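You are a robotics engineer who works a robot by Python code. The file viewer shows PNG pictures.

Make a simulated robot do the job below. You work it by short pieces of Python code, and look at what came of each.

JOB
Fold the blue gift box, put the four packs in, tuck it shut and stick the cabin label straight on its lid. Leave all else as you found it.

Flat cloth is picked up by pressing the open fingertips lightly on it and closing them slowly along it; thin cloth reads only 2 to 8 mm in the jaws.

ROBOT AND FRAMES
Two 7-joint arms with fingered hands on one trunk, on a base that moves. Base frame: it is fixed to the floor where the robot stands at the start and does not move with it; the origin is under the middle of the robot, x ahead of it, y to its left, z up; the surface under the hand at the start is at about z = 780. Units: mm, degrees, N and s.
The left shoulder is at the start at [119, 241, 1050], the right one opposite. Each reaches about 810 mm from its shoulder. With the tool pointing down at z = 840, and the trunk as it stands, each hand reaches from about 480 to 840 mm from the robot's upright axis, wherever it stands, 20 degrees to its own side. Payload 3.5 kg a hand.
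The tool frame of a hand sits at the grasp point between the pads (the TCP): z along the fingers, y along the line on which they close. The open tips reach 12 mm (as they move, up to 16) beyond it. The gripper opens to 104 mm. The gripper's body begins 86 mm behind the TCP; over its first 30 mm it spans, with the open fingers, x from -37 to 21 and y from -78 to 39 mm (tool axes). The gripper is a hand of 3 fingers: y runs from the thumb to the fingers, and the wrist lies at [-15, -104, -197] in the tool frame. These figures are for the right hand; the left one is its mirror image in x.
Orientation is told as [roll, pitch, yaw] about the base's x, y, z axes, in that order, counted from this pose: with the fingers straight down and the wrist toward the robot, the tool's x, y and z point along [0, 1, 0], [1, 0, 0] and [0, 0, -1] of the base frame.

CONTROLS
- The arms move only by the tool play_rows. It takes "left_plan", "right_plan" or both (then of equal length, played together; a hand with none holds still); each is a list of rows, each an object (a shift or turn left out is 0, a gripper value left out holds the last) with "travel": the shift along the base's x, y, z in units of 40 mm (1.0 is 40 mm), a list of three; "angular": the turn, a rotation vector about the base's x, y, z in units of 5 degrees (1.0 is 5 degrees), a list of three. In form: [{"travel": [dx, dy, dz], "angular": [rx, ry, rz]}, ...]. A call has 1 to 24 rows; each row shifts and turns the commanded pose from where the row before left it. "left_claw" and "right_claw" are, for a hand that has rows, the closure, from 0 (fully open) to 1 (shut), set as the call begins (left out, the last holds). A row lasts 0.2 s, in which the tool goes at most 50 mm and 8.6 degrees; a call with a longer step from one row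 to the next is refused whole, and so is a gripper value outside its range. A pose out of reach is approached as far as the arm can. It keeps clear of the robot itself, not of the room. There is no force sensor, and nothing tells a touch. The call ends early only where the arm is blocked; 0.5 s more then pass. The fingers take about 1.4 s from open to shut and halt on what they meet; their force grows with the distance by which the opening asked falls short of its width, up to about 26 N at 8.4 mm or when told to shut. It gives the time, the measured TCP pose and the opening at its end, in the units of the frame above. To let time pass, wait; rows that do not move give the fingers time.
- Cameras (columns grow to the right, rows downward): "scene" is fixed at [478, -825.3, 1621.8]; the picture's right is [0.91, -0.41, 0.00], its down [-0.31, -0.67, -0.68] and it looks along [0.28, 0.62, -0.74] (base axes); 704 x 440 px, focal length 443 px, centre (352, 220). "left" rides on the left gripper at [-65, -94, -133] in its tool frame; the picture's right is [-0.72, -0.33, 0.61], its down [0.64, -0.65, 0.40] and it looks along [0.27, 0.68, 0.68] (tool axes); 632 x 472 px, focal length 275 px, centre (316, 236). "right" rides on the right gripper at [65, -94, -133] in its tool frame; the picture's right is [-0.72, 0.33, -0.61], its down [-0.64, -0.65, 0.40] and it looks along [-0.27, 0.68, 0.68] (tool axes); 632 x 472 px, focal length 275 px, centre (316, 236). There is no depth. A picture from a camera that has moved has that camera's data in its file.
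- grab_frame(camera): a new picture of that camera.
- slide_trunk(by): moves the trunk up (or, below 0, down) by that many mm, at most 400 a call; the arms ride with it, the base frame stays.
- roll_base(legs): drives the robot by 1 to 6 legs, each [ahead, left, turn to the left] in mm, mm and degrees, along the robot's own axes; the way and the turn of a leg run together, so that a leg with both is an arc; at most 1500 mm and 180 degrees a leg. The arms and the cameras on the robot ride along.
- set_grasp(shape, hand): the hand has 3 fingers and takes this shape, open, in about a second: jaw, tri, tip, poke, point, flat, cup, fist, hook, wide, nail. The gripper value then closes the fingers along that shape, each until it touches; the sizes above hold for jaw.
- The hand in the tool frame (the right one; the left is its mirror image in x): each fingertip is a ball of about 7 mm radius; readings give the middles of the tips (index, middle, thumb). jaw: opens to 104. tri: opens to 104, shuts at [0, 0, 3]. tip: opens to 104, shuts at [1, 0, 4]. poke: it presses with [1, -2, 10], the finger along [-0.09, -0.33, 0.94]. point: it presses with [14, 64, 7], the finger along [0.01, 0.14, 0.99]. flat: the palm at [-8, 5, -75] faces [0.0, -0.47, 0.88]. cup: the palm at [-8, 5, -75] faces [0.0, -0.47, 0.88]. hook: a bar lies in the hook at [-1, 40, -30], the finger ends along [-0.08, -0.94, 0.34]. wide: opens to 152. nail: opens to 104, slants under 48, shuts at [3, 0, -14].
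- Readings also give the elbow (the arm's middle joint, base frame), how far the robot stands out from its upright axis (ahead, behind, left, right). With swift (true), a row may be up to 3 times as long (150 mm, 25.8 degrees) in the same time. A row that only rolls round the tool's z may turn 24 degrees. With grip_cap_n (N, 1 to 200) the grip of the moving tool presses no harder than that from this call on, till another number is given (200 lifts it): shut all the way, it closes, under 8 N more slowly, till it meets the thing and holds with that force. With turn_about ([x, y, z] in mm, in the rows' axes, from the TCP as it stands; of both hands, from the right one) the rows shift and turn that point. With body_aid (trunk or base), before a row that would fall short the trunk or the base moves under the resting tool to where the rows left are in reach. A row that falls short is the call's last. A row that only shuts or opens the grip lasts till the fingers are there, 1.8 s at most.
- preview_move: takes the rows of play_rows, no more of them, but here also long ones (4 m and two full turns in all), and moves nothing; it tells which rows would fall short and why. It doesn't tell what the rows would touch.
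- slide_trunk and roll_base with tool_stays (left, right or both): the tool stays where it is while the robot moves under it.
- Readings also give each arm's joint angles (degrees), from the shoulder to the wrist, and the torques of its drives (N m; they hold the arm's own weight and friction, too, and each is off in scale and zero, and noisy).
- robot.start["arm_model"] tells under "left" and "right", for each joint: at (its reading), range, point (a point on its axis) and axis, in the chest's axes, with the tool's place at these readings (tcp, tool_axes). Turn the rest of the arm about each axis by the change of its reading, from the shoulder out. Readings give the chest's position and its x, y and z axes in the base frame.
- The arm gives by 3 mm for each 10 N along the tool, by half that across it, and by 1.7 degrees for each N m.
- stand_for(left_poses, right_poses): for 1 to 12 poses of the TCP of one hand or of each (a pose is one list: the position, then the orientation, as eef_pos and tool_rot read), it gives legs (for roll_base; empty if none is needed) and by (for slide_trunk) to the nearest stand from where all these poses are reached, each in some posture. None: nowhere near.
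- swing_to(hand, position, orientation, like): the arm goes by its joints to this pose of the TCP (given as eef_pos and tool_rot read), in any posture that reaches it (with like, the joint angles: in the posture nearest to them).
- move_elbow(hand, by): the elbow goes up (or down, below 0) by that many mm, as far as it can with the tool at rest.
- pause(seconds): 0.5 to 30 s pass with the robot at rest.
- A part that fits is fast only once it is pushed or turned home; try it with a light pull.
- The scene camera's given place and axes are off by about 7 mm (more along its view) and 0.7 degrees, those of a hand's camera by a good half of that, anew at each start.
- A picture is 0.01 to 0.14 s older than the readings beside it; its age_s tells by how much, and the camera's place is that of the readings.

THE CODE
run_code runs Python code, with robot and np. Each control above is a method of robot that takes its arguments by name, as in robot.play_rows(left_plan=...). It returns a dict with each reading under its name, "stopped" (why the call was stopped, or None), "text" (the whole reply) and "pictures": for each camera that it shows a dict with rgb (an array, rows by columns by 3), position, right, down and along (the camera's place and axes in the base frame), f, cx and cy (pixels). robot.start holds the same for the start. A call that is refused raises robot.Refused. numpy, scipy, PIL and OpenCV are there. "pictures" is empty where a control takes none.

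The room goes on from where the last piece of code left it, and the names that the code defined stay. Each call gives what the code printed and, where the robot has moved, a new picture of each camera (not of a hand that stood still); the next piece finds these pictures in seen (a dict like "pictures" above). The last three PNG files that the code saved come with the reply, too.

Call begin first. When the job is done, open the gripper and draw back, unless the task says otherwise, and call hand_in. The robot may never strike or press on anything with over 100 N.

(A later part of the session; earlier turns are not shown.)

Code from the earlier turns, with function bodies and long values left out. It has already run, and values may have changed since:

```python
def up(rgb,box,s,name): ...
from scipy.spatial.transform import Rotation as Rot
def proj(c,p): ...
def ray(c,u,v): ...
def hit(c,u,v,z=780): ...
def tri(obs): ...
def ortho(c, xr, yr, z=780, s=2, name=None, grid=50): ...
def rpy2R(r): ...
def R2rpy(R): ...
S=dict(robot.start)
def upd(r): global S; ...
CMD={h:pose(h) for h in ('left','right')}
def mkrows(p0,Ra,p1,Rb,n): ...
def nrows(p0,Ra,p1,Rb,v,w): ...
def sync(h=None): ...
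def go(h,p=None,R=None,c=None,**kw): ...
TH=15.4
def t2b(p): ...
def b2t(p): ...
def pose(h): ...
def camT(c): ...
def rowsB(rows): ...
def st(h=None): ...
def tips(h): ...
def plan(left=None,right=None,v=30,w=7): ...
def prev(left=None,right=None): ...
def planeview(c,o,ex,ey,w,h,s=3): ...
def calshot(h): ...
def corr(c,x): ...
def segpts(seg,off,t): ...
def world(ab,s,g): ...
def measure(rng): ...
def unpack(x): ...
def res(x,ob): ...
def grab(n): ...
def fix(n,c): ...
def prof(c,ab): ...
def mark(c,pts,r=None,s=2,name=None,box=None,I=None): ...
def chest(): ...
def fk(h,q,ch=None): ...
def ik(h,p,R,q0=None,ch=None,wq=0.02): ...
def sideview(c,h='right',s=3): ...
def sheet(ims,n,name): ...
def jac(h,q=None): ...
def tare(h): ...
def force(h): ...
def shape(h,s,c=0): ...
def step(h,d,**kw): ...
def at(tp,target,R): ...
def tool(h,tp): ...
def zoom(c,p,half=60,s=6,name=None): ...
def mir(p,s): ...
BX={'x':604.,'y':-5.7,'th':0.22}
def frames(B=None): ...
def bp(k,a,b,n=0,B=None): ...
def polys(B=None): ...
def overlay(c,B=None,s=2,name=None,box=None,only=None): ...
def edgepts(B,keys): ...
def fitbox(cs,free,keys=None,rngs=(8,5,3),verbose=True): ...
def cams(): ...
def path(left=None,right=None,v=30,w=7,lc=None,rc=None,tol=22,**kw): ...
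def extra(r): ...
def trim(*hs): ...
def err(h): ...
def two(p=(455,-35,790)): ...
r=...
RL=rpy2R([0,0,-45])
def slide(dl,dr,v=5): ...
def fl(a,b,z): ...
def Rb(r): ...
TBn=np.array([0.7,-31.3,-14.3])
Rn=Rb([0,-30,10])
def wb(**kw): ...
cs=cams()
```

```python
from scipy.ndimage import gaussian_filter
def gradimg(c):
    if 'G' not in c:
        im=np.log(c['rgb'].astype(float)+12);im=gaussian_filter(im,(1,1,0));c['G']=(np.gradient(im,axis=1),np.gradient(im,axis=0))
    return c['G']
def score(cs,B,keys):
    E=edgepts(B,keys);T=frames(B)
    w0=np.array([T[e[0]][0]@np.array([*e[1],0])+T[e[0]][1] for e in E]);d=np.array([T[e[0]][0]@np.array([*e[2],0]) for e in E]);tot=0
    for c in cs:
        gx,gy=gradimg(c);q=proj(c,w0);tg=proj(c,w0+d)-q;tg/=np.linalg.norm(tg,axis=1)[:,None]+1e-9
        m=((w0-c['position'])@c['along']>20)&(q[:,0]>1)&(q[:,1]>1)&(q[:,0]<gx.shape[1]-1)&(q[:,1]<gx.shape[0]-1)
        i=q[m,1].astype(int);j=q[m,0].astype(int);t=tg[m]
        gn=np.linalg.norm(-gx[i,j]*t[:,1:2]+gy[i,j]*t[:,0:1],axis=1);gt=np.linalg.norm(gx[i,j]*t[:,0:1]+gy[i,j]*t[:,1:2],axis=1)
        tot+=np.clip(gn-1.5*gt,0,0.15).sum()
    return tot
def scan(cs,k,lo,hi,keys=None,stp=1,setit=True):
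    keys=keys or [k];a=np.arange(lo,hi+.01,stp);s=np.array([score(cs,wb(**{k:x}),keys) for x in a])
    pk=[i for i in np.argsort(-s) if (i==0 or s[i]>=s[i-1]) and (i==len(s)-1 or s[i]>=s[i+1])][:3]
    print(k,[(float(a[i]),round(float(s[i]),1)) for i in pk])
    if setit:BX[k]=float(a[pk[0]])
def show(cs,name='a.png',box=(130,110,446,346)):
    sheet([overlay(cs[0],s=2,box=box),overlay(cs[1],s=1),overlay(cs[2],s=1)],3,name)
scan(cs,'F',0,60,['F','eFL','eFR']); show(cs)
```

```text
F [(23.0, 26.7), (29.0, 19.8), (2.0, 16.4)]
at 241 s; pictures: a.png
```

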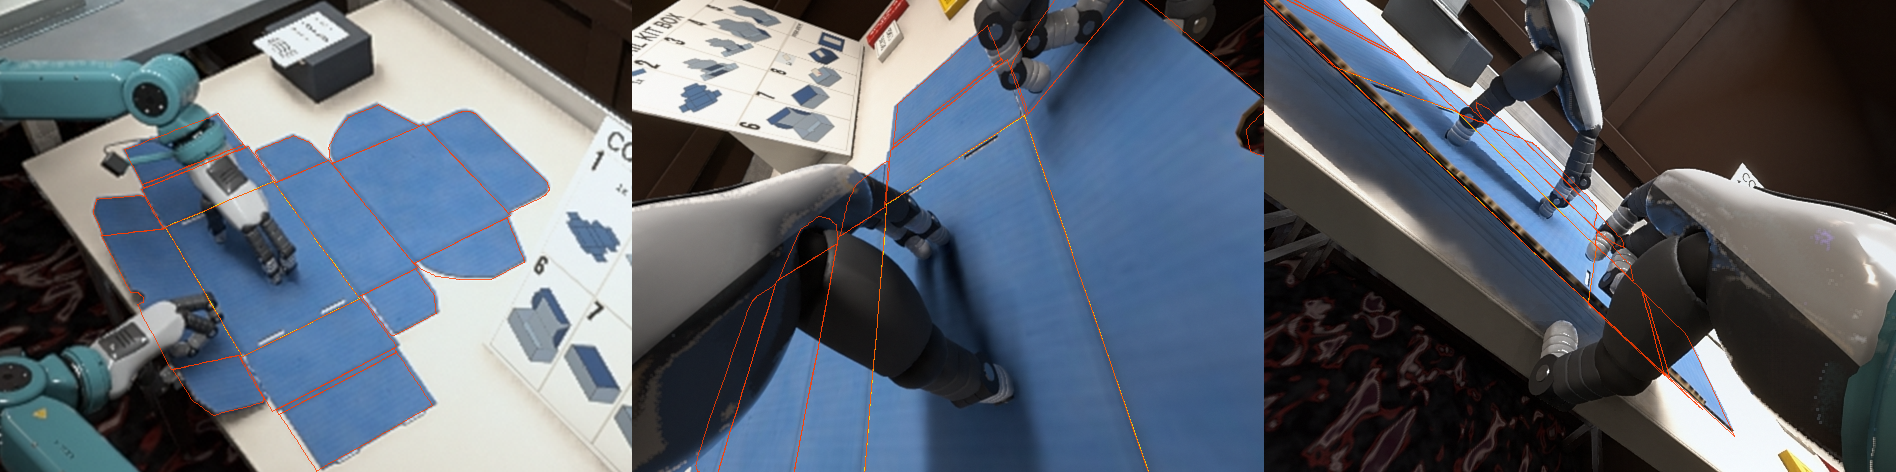

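```python
def hold(h,a,b,r,c=None,z=785,via=815):
    step(h,[0,0,max(0,via-CMD[h][0][2])],v=12) if CMD[h][0][2]<via-1 else None
    go(h,fl(a,b,via),Rb(r),c=c); go(h,fl(a,b,z),v=6); print('hold',h,err(h))
hold('left',12,15,[0,0,-80])
cs=cams(); fitbox(cs,['x','y','th'])
path(right=[at(TBn,bp('F',-76-70,-98,-8,wb(F=f)),Rn) for f in (20,30,40,50,60,70,80,90,100,110,120)],v=6); print(err('right'),err('left'))
BX['F']=120
cs=cams(); fitbox(cs,['x','y','th'],keys=['T','dL','dR','eBL','eBR','iL','iR']);scan(cs,'F',100,135,['F','eFL','eFR']); show(cs)
path(right=[at(TBn,bp('F',-76-70,-98,-8,wb(F=f)),Rn) for f in (110,100,90,80,70,60,50)],v=8)
cs=cams(); scan(cs,'F',50,120,['F','eFL','eFR']); show(cs,'b.png')
```

```text
hold left [-0.1 -2.1  8.5]
fit n 459 rms 0.4 {'x': 579.7, 'y': -8.3, 'th': -6.4}
[ 0.1 -0.3  2.2] [-0.2 -3.1  9.1]
fit n 345 rms 0.44 {'x': 581.5, 'y': -10.4, 'th': -5.3}
F [(118.0, 30.3), (100.0, 14.9), (102.0, 14.4)]
F [(68.0, 29.2), (66.0, 29.1), (81.0, 28.9)]
at 255 s; pictures: scene, right, left, a.png, b.png
```

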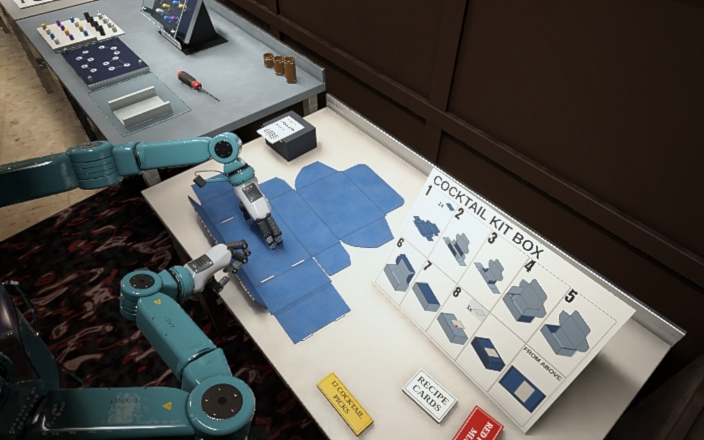

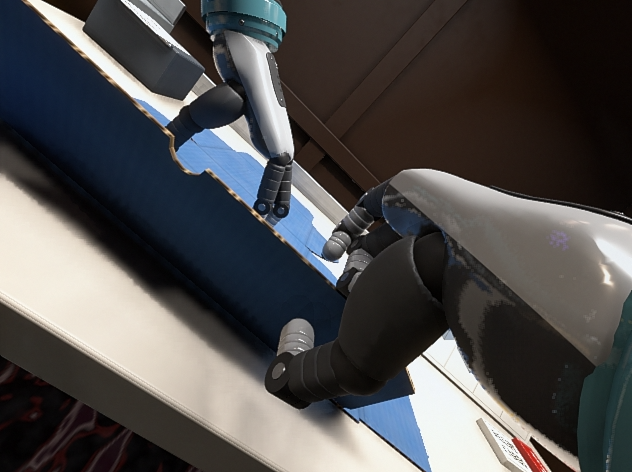

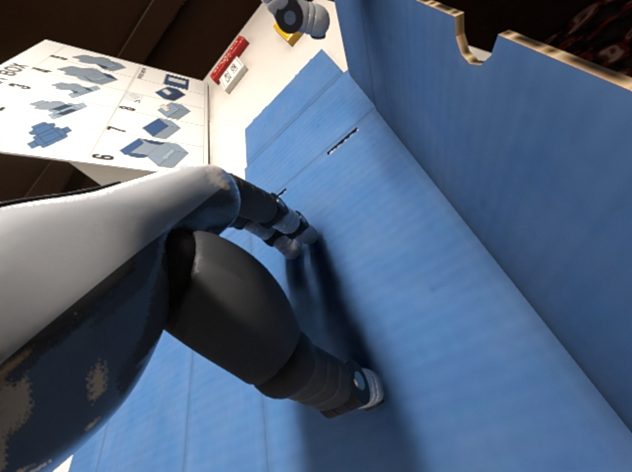

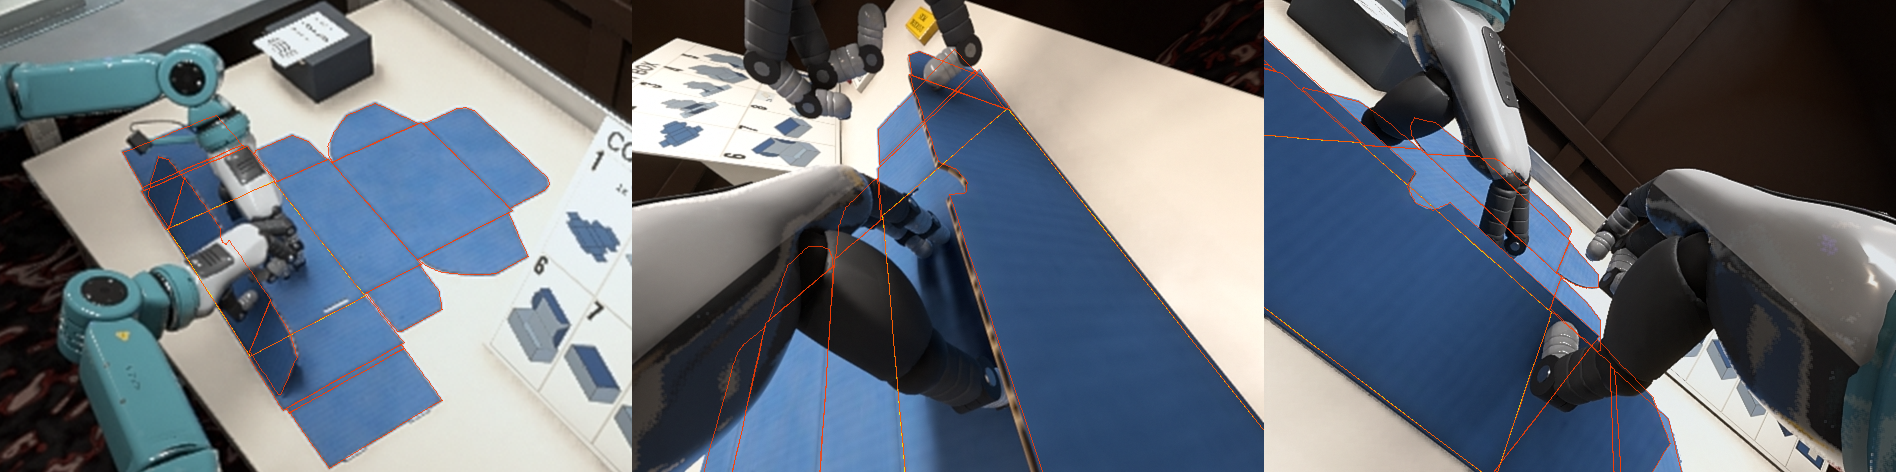

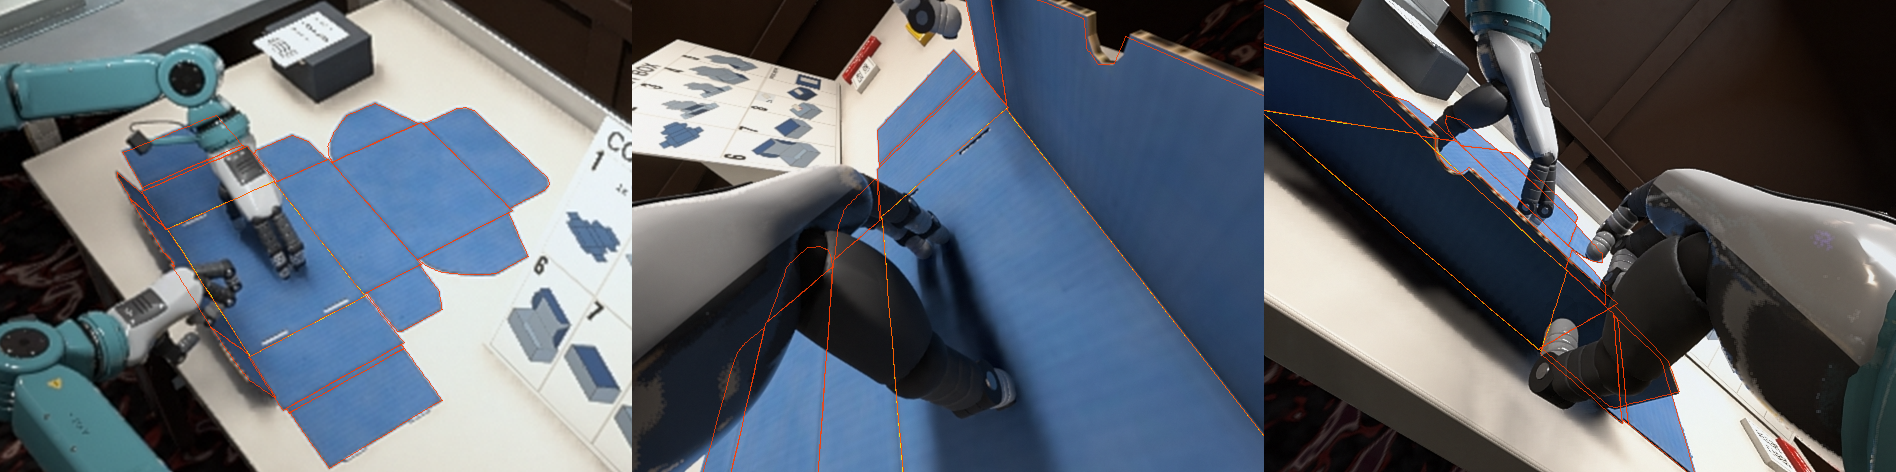

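```python
cs=cams(); scan(cs,'F',55,85,['F','eFL','eFR'],stp=0.5)
hold('left',42,10,[0,0,-85])
path(right=[at(TBn,bp('F',-76-68,-90,-8,wb(F=f)),Rn) for f in (60,70,80,90,100,110,120,130,140,150)],v=7); print(err('right'),err('left'))
BX['F']=150
cs=cams(); fitbox(cs,['x','y','th'],keys=['T','dL','dR','eBL','eBR','iL','iR']);scan(cs,'F',130,165,['F','eFL','eFR']); show(cs)
path(right=[at(TBn,bp('F',-76-68,-90,-8,wb(F=f)),Rn) for f in (140,130,120,110,100,90,80,70,60)],v=8)
cs=cams(); scan(cs,'F',60,120,['F','eFL','eFR']); show(cs,'b.png')
```

```text
F [(67.5, 29.6), (66.5, 29.5), (68.5, 29.5)]
NOTE: left hand out of reach, approached as far as the arm can: row 2 (row 2: the arm is stretched; short by 18.0 mm and 2.0 degrees)
left pos [604.2  -1.5 816.3] rpy [  0.2   0.  -88.2] err [-20.    2.9   1.3] 2.2 open 88.2 q [98.5, -8.2, -58.6, 13.4, 91.8, -77.2, -73.0] elb [ 346.  172. 1028.]
right pos [480.5 -95.9 838.9] rpy [  0.4 -30.5   3.1] err [ 0.5 -0.9  5.2] 0.7 open 46.2 q [85.9, 37.6, -92.0, 132.9, 1.3, -92.2, 90.7] elb [ 292. -403.  965.]
Traceback (most recent call last):
  File "code40", line 3, in <module>
    hold('left',42,10,[0,0,-85])
    ~~~~^^^^^^^^^^^^^^^^^^^^^^^^
  File "code39", line 4, in hold
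    go(h,fl(a,b,via),Rb(r),c=c); go(h,fl(a,b,z),v=6); print('hold',h,err(h))
    ~~^^^^^^^^^^^^^^^^^^^^^^^^^
  File "code4", line 48, in go
    return path(**{h:[(p,R)],h[0]+'c':c},**kw)
  File "code26", line 25, in path
    raise RuntimeError('short/stopped')
RuntimeError: short/stopped
at 257 s; pictures: scene, left
```

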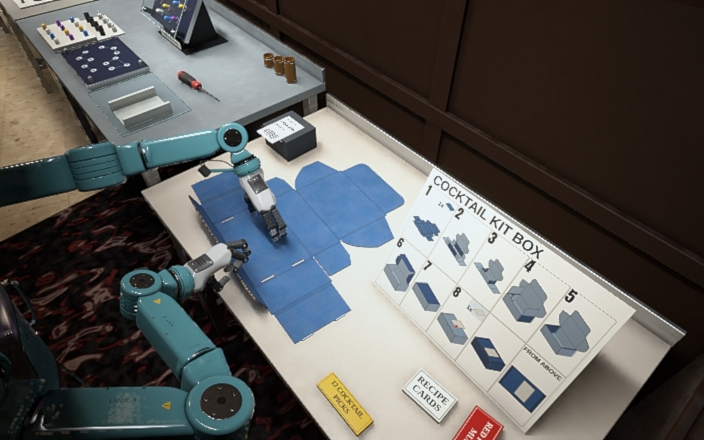

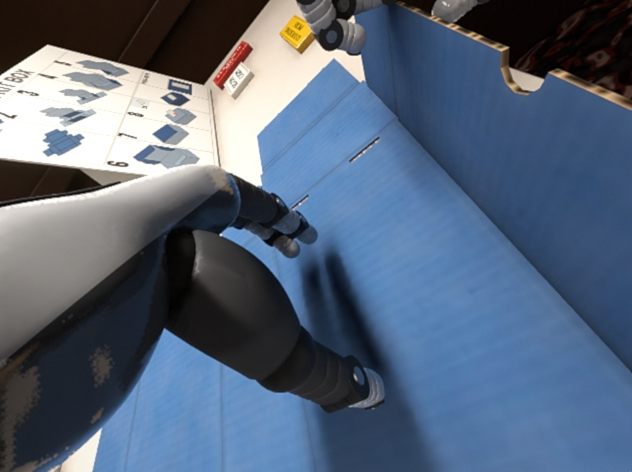

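```python
step('right',[-5,0,25],v=8); step('right',[-35,0,0],v=10); st('right')
go('left',[580,10,830],Rb([0,0,-75]))
cs=cams(); fitbox(cs,['x','y','th'],keys=['T','dL','dR','eBL','eBR','iL','iR']); scan(cs,'F',55,100,['F','eFL','eFR'],stp=1); show(cs)
```

```text
right pos [440.8 -93.9 858.3] rpy [  0.2 -30.2   3. ] err [ 0.8  1.1 -0.4] 0.3 open 46.2 q [86.5, 36.8, -91.3, 141.6, 2.7, -101.7, 90.7] elb [ 294. -399.  966.]
fit n 394 rms 0.39 {'x': 582.4, 'y': -9.7, 'th': -5.4}
F [(70.0, 37.5), (68.0, 37.0), (81.0, 36.0)]
at 261 s; pictures: scene, right, left, a.png
```

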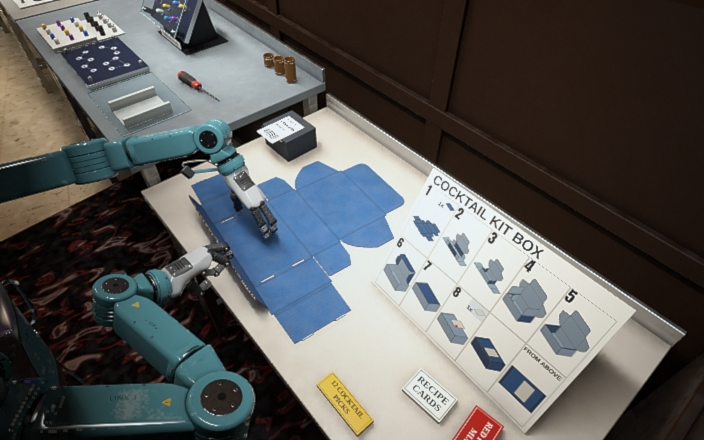

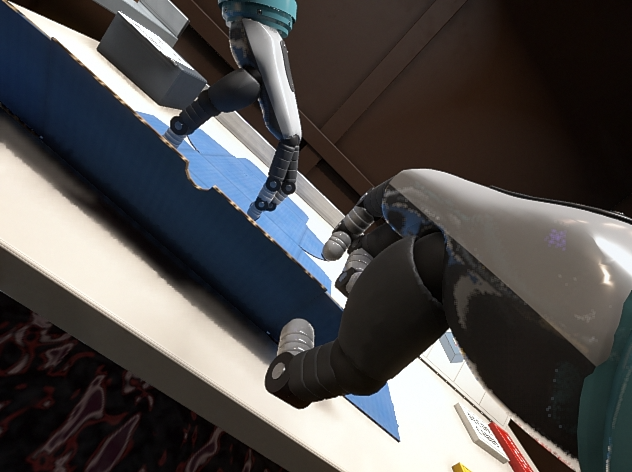

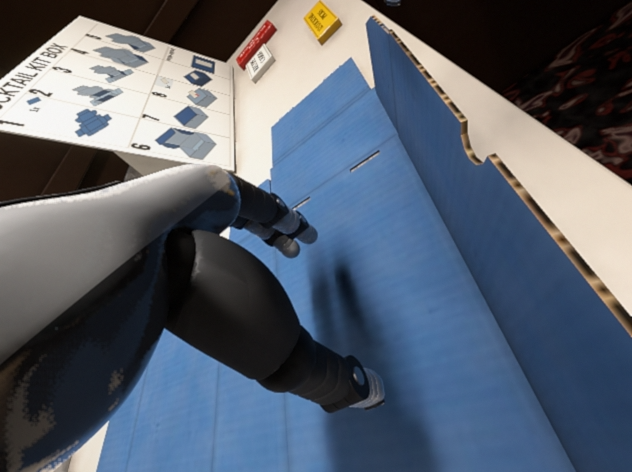

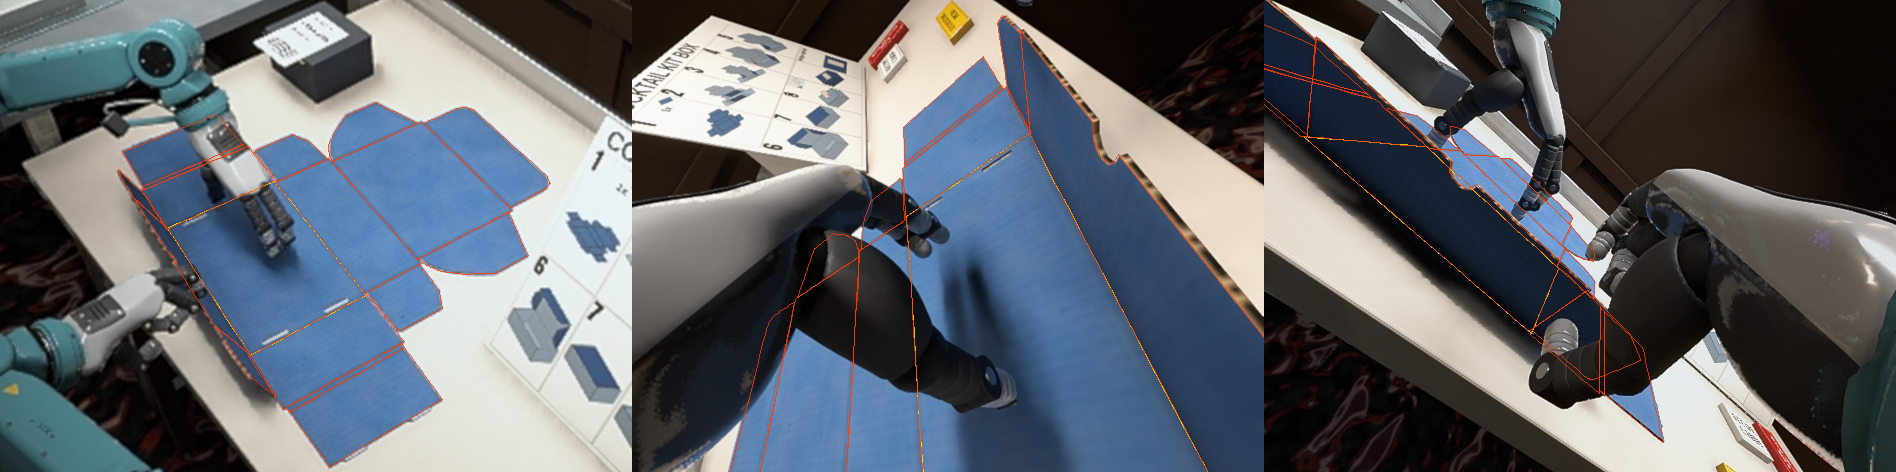

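```python
go('right',[410,-130,880],Rb([0,-25,20])); shape('right','point')
PT={'right':np.array([13.1,58.9,3.1]),'left':np.array([-13.1,58.9,3.1])}
print(S['right_fingertips'])
trim('left')
hold('left',42,5,[0,0,-60])
Rp=Rb([0,-22,20])
path(right=[at(PT['right'],bp('F',-76-66,-45,-8,wb(F=45)),Rp)],v=20)
path(right=[at(PT['right'],bp('F',-76-66,-45,-8,wb(F=f)),Rp) for f in (60,70,80,90,100,110,120,130,140,148)],v=7); print(err('right'),err('left'))
BX['F']=148
cs=cams(); fitbox(cs,['x','y','th'],keys=['T','dL','dR','eBL','eBR','iL','iR']);scan(cs,'F',130,165,['F','eFL','eFR']); show(cs)
path(right=[at(PT['right'],bp('F',-76-66,-45,-8,wb(F=f)),Rp) for f in (140,130,120,110,100,90,80,70,60)],v=8)
cs=cams(); scan(cs,'F',60,120,['F','eFL','eFR']); show(cs,'b.png')
```

```text
NOTE: right hand out of reach, approached as far as the arm can: row 1 (row 1: joint 4 at its end (1 is at the shoulder); short by 16.0 mm and 4.0 degrees)
left pos [581.7  11.5 829.2] rpy [  0.3   0.  -80.5] err [ 1.7  1.5 -0.8] 0.3 open 88.2 q [90.1, 9.2, -60.1, 54.2, 85.8, -74.1, -43.9] elb [343. 262. 985.]
right pos [ 435.6 -101.7  862.5] rpy [  0.1 -28.9   5.3] err [ 25.6  28.3 -17.5] 10.1 open 46.2 q [87.1, 39.8, -90.2, 143.7, 5.2, -98.9, 89.4] elb [ 287. -408.  973.]
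Traceback (most recent call last):
  File "code42", line 2, in <module>
    go('right',[410,-130,880],Rb([0,-25,20])); shape('right','point')
    ~~^^^^^^^^^^^^^^^^^^^^^^^^^^^^^^^^^^^^^^^
  File "code4", line 48, in go
    return path(**{h:[(p,R)],h[0]+'c':c},**kw)
  File "code26", line 25, in path
    raise RuntimeError('short/stopped')
RuntimeError: short/stopped
at 263 s; pictures: scene, right
```

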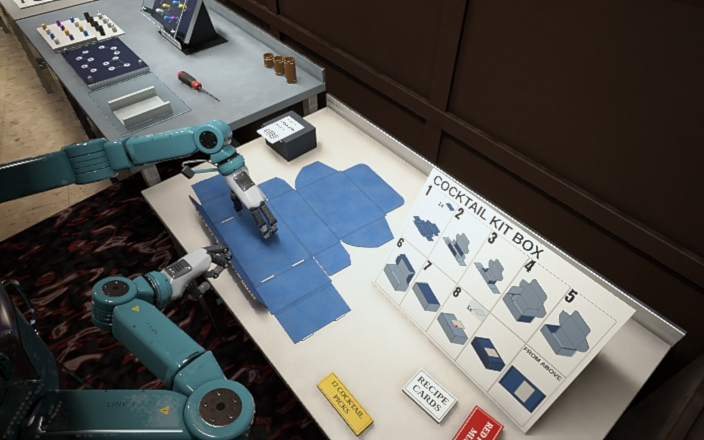

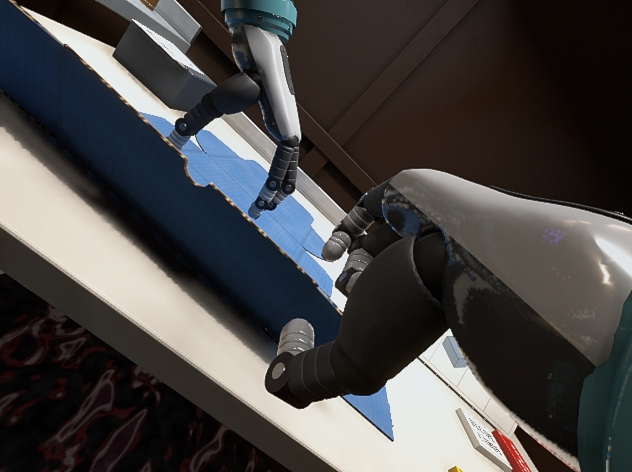

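```python
_path=path
def path(left=None,right=None,v=30,w=7,check=True,**kw):
    if check:
        rows,poses=plan(left,right,1e4,170)
        n=len(next(iter(rows.values())))
        if n<=24 and any(np.abs(a['travel']).max()+np.abs(a['angular']).max()>1e-6 for h in rows for a in rows[h]):
            t=robot.preview_move(**{h+'_plan':rowsB(rows[h]) for h in rows})['text']
            if 'every row is in reach' not in t:
                print('PREVIEW:',t.split('\n')[0:2]); raise RuntimeError('not moved')
    return _path(left,right,v=v,w=w,**kw)
def trunk(by,**kw):
    r=upd(robot.slide_trunk(by=by,**kw)); print(extra(r),'chest',chest()[0].round(),S['chest axes'][0],S['trunk travel left (down, up)']); sync()
def roll(a,l=0,t=0,**kw):
    r=upd(robot.roll_base(legs=[[a,l,t]],**kw)); x=S['robot x, y, heading']; print(extra(r),'base',b2t([x[0],x[1],0]).round(),round(x[2]-TH,1),'chest',chest()[0].round())
    if 'tool_stays' not in kw: sync()
trunk(130); st()
```

```text
chest [-1.500e+01 -1.000e+00  1.188e+03] [0.9538, 0.2646, -0.1421] [-282.0, 472.0]
left pos [578.3  12.9 969.4] rpy [  1.1  -0.1 -80.5] err [0. 0. 0.] 0.0 open 88.2 q [92.9, -10.4, -30.2, 7.9, 63.3, -76.6, -70.2] elb [ 301.  171. 1182.]
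right pos [ 435.2 -101.8  990.7] rpy [  0.1 -29.1   5.3] err [0. 0. 0.] 0.0 open 46.2 q [43.2, 28.5, -49.7, 134.7, -4.4, -90.1, 52.6] elb [ 176. -365.  969.]
at 265 s; pictures: scene, right, left
```

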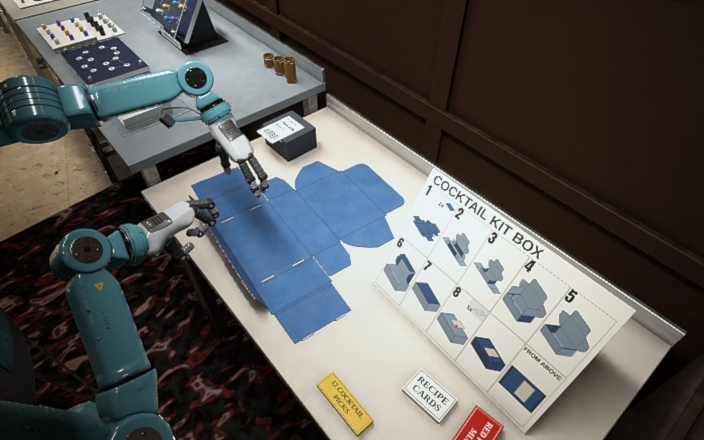

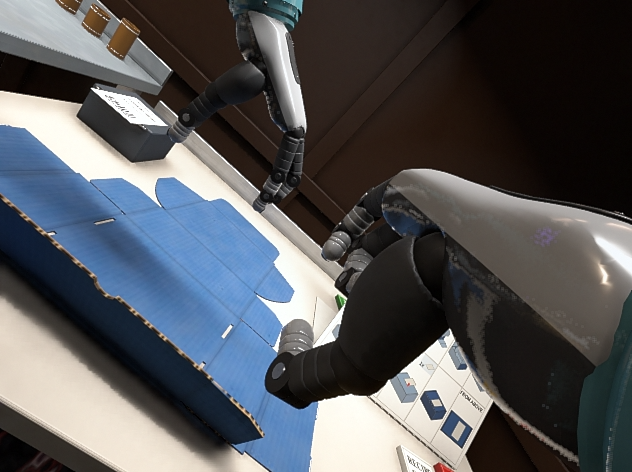

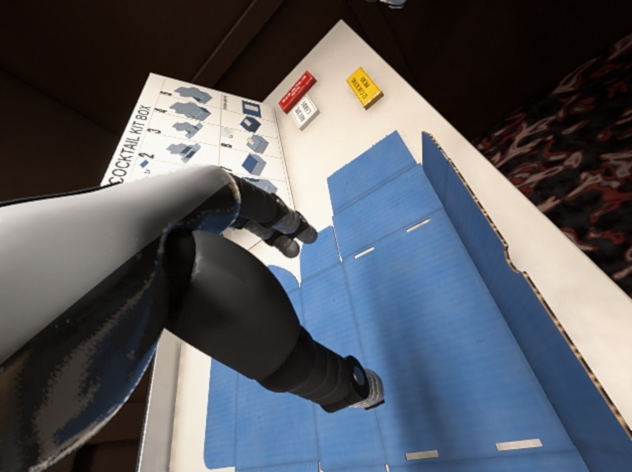

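```python
roll(120)
path(left=[([620,30,900],Rb([0,0,-60]))],right=[([440,-130,920],Rb([0,-22,25]))]); 
r=upd(robot.move_elbow(hand='right',by=60)); print(extra(r))
shape('right','point')
PT={'right':np.array([13.1,58.9,3.1]),'left':np.array([-13.1,58.9,3.1])}
trim('left','right'); st()
hold('left',42,5,[0,0,-60])
Rp=Rb([0,-22,25])
path(right=[at(PT['right'],bp('F',-76-66,-45,-8,wb(F=45))+[0,0,50],Rp),at(PT['right'],bp('F',-76-66,-45,-8,wb(F=45)),Rp)],v=20)
path(right=[at(PT['right'],bp('F',-76-66,-45,-8,wb(F=f)),Rp) for f in (60,70,80,90,100,110,120,130,140,148)],v=7); print(err('right'),err('left'))
BX['F']=148
cs=cams(); fitbox(cs,['x','y','th'],keys=['T','dL','dR','eBL','eBR','iL','iR']);scan(cs,'F',130,165,['F','eFL','eFR']); show(cs)
path(right=[at(PT['right'],bp('F',-76-66,-45,-8,wb(F=f)),Rp) for f in (140,130,120,110,100,90,80,70,60)],v=8)
cs=cams(); scan(cs,'F',60,120,['F','eFL','eFR']); show(cs,'b.png')
```

```text
base [52. -4.  0.] 0.0 chest [ 1.030e+02 -1.000e+00  1.189e+03]
PREVIEW: ['right hand would fall short: row 1 (row 1: joint 4 at its end (1 is at the shoulder); short by 67.0 mm and 7.0 degrees; the last pose is in reach with the trunk moved by 50.0 mm; with body_aid the robot looks for a place from which the rows are in reach)', 'left fingertips at the last pose, as now bent (base frame): [[626.0, -78.0, 896.0], [639.0, -67.0, 897.0], [565.0, 5.0, 897.0]]']
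Traceback (most recent call last):
  File "code44", line 3, in <module>
    path(left=[([620,30,900],Rb([0,0,-60]))],right=[([440,-130,920],Rb([0,-22,25]))]);
    ~~~~^^^^^^^^^^^^^^^^^^^^^^^^^^^^^^^^^^^^^^^^^^^^^^^^^^^^^^^^^^^^^^^^^^^^^^^^^^^^^
  File "code43", line 10, in path
    print('PREVIEW:',t.split('\n')[0:2]); raise RuntimeError('not moved')
                                          ^^^^^^^^^^^^^^^^^^^^^^^^^^^^^^^
RuntimeError: not moved
at 267 s; pictures: scene, right, left
```

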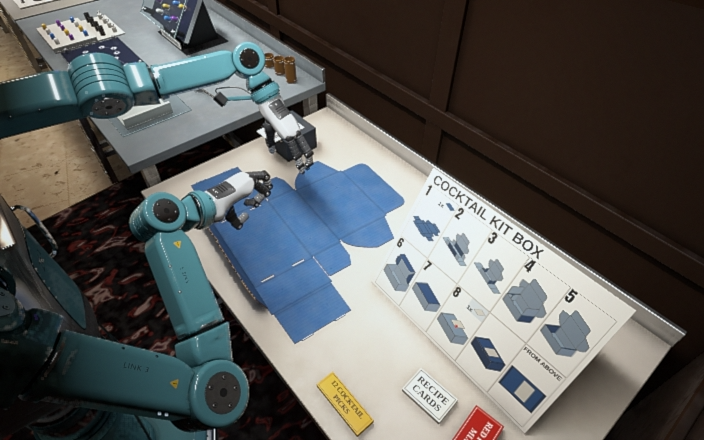

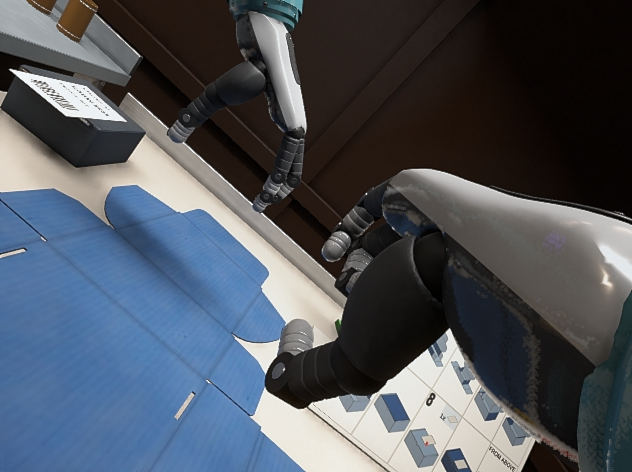

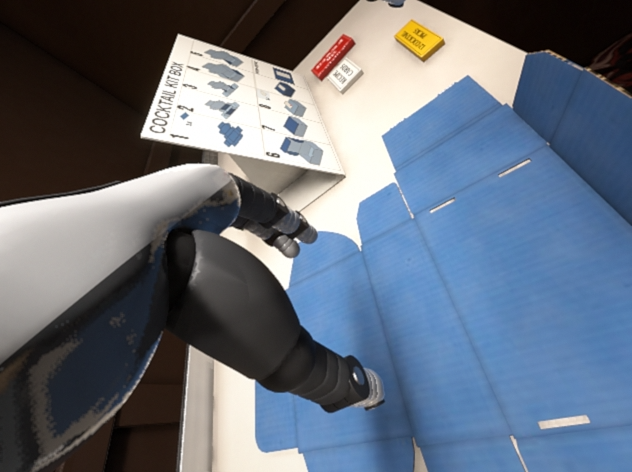

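```python
def sw(h,p,R):
    w=np.array(p)+R@np.array([-15 if h=='right' else 15,-104,-197.]);s=fk(h,S[h+'_joint angles'])[2][1]
    return round(float(np.linalg.norm(w-s))),w.round()
roll(-40)
PT={'right':np.array([13.1,58.9,3.1]),'left':np.array([-13.1,58.9,3.1])}
Rp=Rb([0,-18,20])
go('left',[620,30,900],Rb([0,0,-55]))
shape('right','point')
w1=at(PT['right'],[560,-60,900],Rp); w2=at(PT['right'],[460,-45,878],Rp); print(sw('right',*w1),sw('right',*w2))
path(right=[w1]); trim('left','right'); path(right=[w2]); st()
hold('left',42,5,[0,0,-55])
path(right=[at(PT['right'],bp('F',-76-66,-45,-8,wb(F=45)),Rp)],v=20)
path(right=[at(PT['right'],bp('F',-76-66,-45,-8,wb(F=f)),Rp) for f in (60,70,80,90,100,110,120,130,140,148)],v=7); print(err('right'),err('left'))
BX['F']=148
cs=cams(); fitbox(cs,['x','y','th'],keys=['T','dL','dR','eBL','eBR','iL','iR']);scan(cs,'F',130,165,['F','eFL','eFR']); show(cs)
path(right=[at(PT['right'],bp('F',-76-66,-45,-8,wb(F=f)),Rp) for f in (140,130,120,110,100,90,80,70,60)],v=8)
cs=cams(); scan(cs,'F',60,120,['F','eFL','eFR']); show(cs,'b.png')
```

```text
base [14. -2.  0.] -0.1 chest [ 6.400e+01 -1.000e+00  1.189e+03]
(327, array([ 357., -142., 1040.])) (269, array([ 257., -127., 1018.]))
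trim left [-0.9  0.3 -1. ]
trim right [0.5 0.1 1.4]
left pos [620.4  30.5 899. ] rpy [ -0.1   0.  -60.6] err [ 1.3  0.1 -0. ] 0.1 open 88.3 q [63.4, 7.5, -38.8, 65.9, 53.8, -75.0, -27.2] elb [ 345.  260. 1034.]
right pos [407.5 -71.1 862.1] rpy [ -0.  -17.9  14.6] err [-0.7  1.  -0.6] 0.1 open 0.2 q [25.5, 32.2, -61.0, 136.9, -13.0, -81.7, 54.8] elb [ 176. -379.  936.]
hold left [ 1.  -2.7  9.1]
[-3.   1.   2.6] [ 2.8 -1.9  8.4]
fit n 348 rms 0.49 {'x': 586.3, 'y': -9.7, 'th': -5.0}
F [(140.0, 20.9), (136.0, 20.6), (134.0, 20.2)]
F [(81.0, 38.6), (95.0, 36.9), (107.0, 23.7)]
at 289 s; pictures: scene, right, left, a.png, b.png
```

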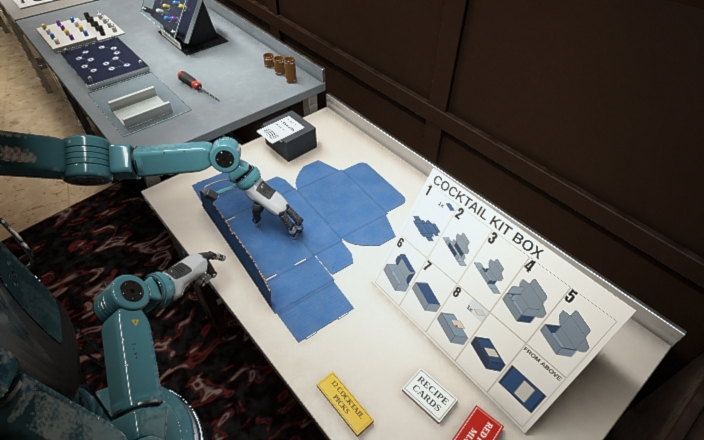

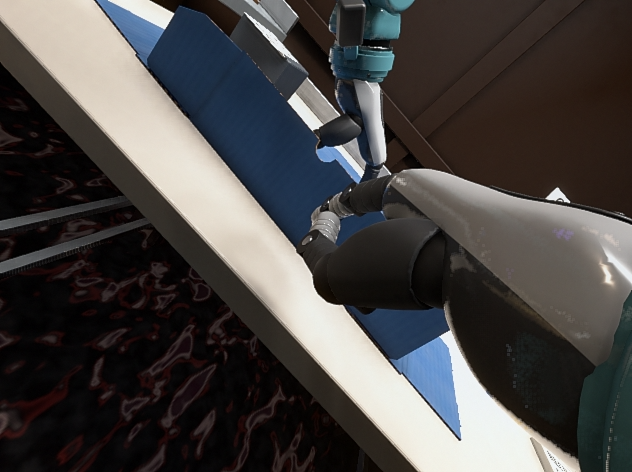

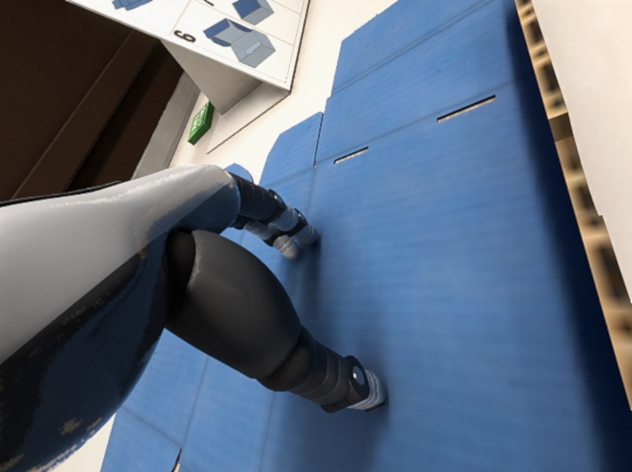

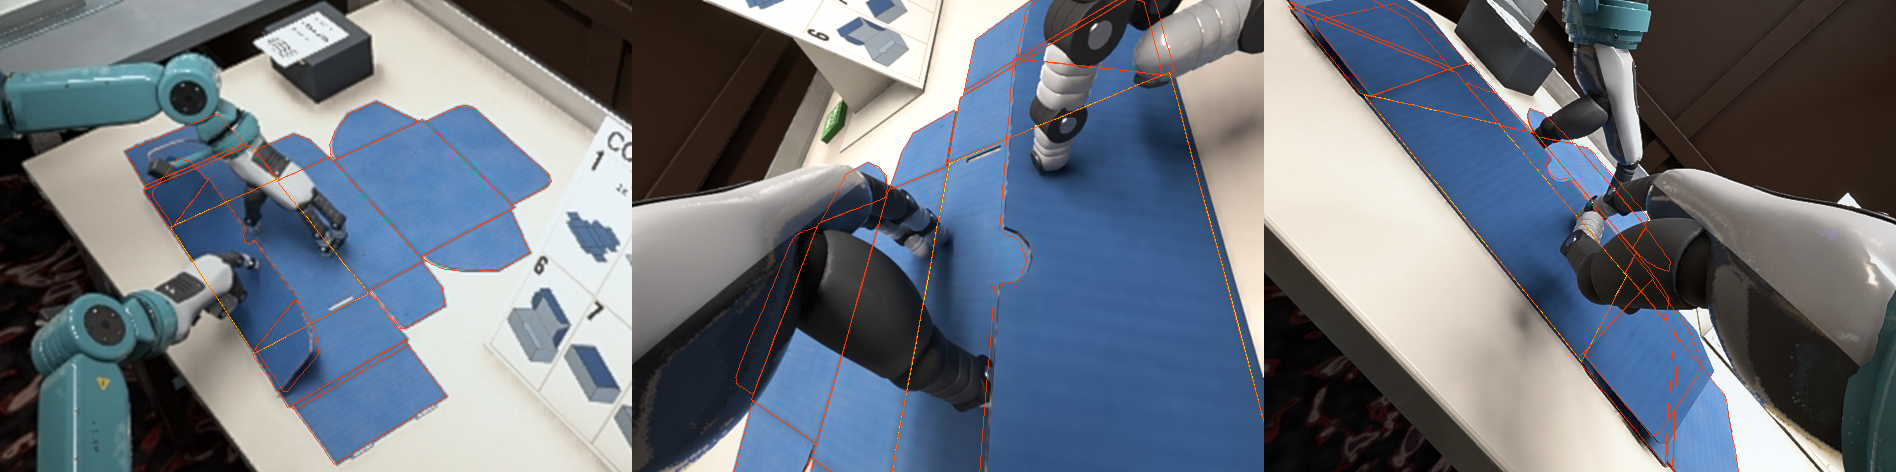

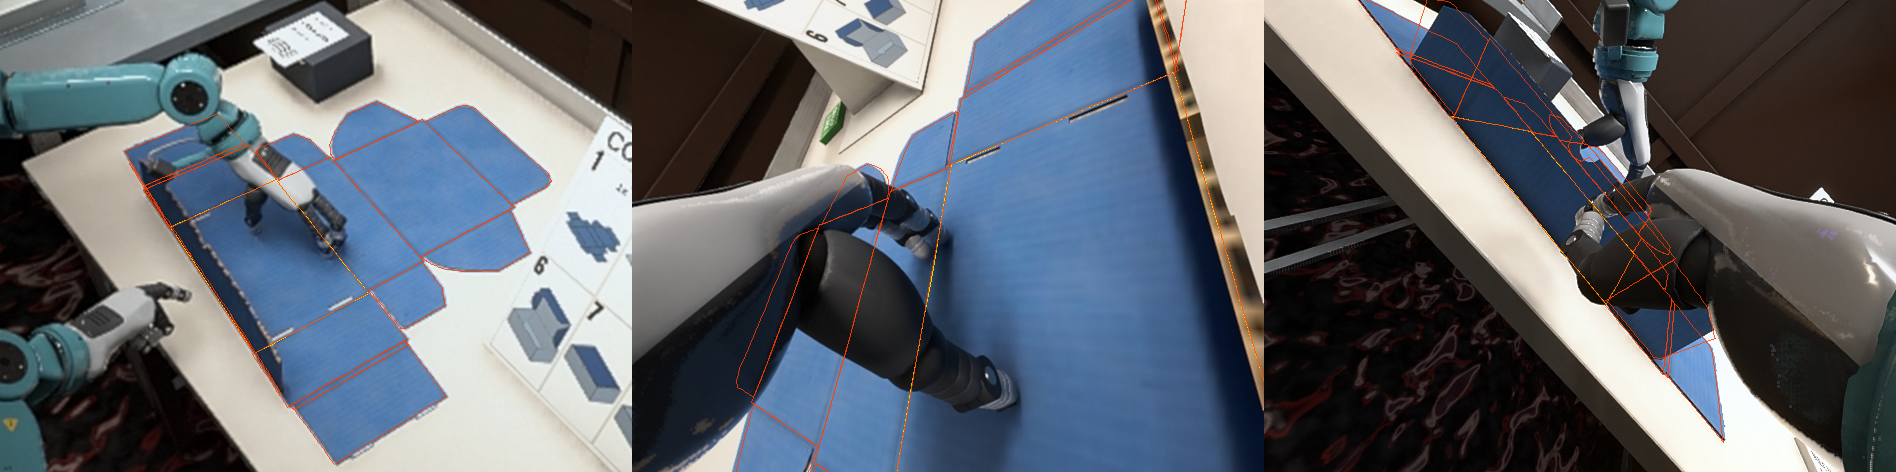

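```python
step('left',[0,0,40],v=10); go('left',[600,120,920],Rb([0,0,-50]))
cs=cams(); BX['F']=95; fitbox(cs,['x','y','th'],keys=['T','dL','dR','eBL','eBR','iL','iR']);scan(cs,'F',86,110,['F','eFL','eFR']); scan(cs,'eFR',-20,20); scan(cs,'eFL',-20,20); show(cs)
ortho(cs[0],(380,950),(100,600),z=780,s=1.6,name='b.png')
```

```text
fit n 445 rms 0.45 {'x': 586.1, 'y': -10.0, 'th': -4.8}
F [(93.0, 48.3), (96.0, 45.9), (86.0, 36.6)]
eFR [(-1.0, 11.7), (17.0, 2.7), (14.0, 2.6)]
eFL [(0.0, 10.3), (-2.0, 9.6), (9.0, 4.8)]
at 292 s; pictures: scene, left, a.png, b.png
```

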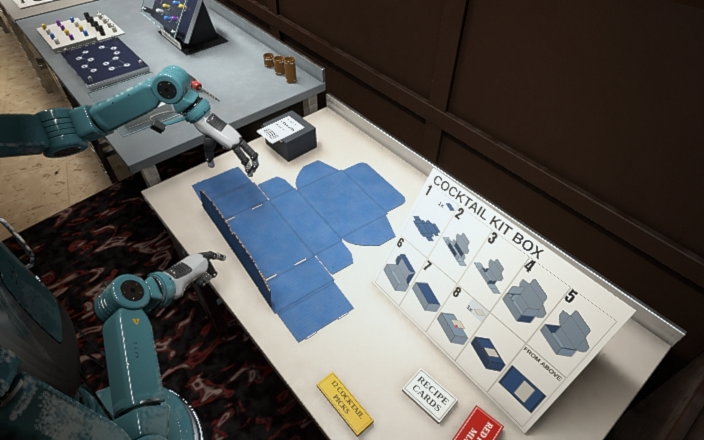

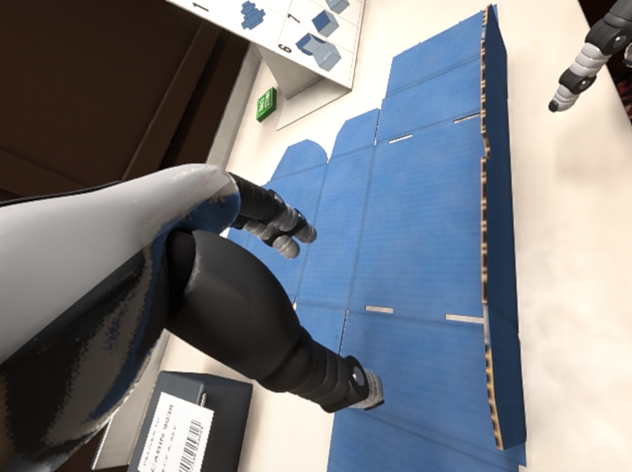

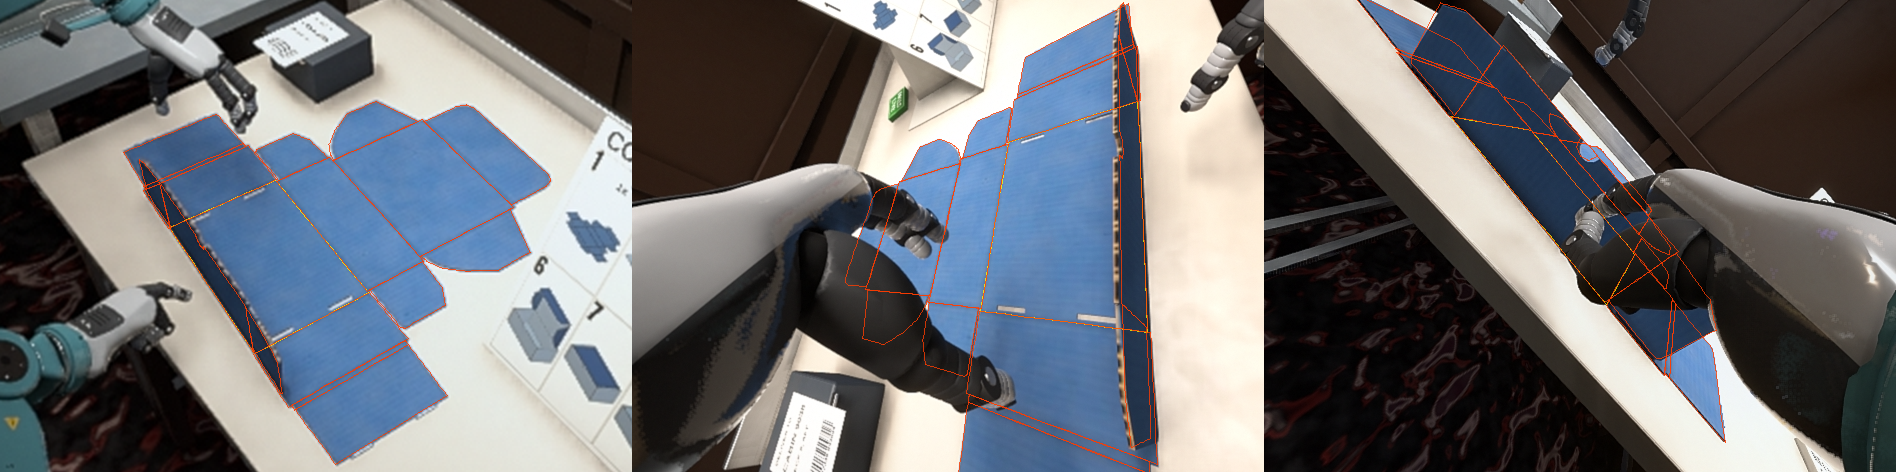

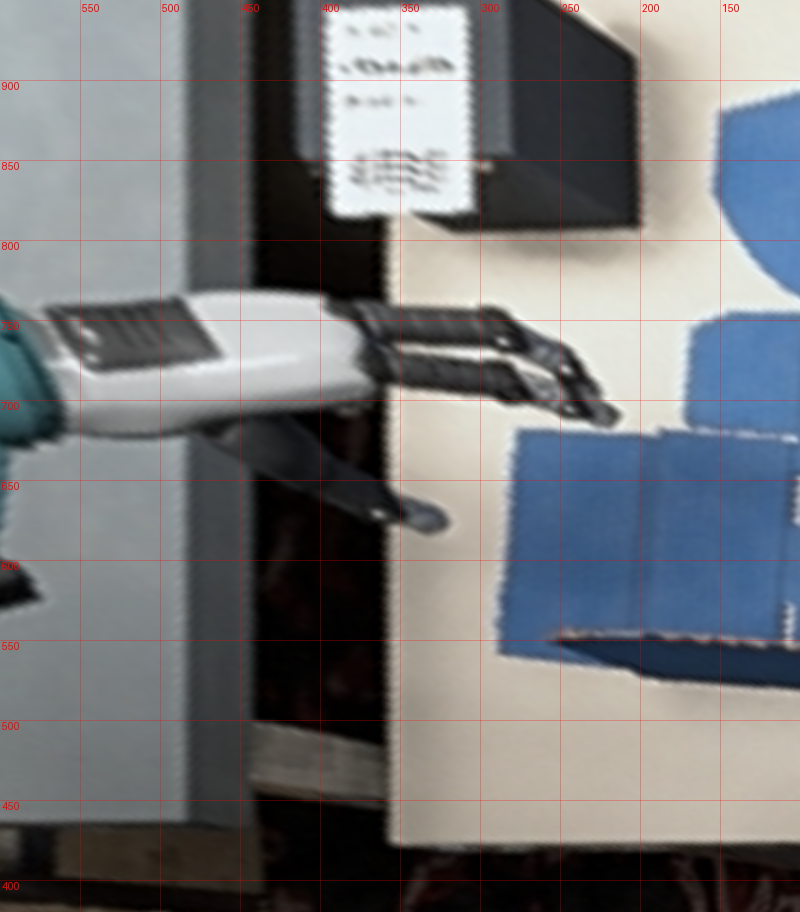

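```python
BX['F']=94.5;BX['eFR']=0;BX['eFL']=0
go('left',[600,250,960],Rb([0,0,-50]))
step('right',[0,0,45]); go('right',[490,-40,920],Rb([0,0,0])); shape('right','jaw',0.55)
pg=bp('F',-76-55,0); 
go('right',pg+[0,0,70],Rb([0,0,0])); go('right',pg,v=12); go('right',c=1,grip_cap_n=15); go('right'); print(S['right_opening'],S['right_fingertips'],err('right'))
def carry(h,x,y,th,v=8,dz=0):
    p,R=CMD[h];Rz=Rot.from_euler('z',th-BX['th'],degrees=True).as_matrix();o=np.array([BX['x'],BX['y'],0])
    go(h,Rz@(p-o)+[x,y,dz],Rz@R,v=v,w=2);BX.update(x=x,y=y,th=th)
FLAT=['T','dL','dR','eBL','eBR','iL','iR','oL','oR']
carry('right',530,-8,-2); cs=cams(); fitbox(cs,['x','y','th'],keys=FLAT,rngs=(16,10,5,3)); show(cs,box=(100,110,416,346))
```

```text
0.0 [[7.1, 2.8, 3.5], [-11.4, 3.6, 3.2], [1.3, -8.7, 3.5]] [-1.2 -0.9 -1.5]
fit n 586 rms 0.43 {'x': 529.7, 'y': -3.5, 'th': 0.5}
at 306 s; pictures: scene, right, left, a.png
```

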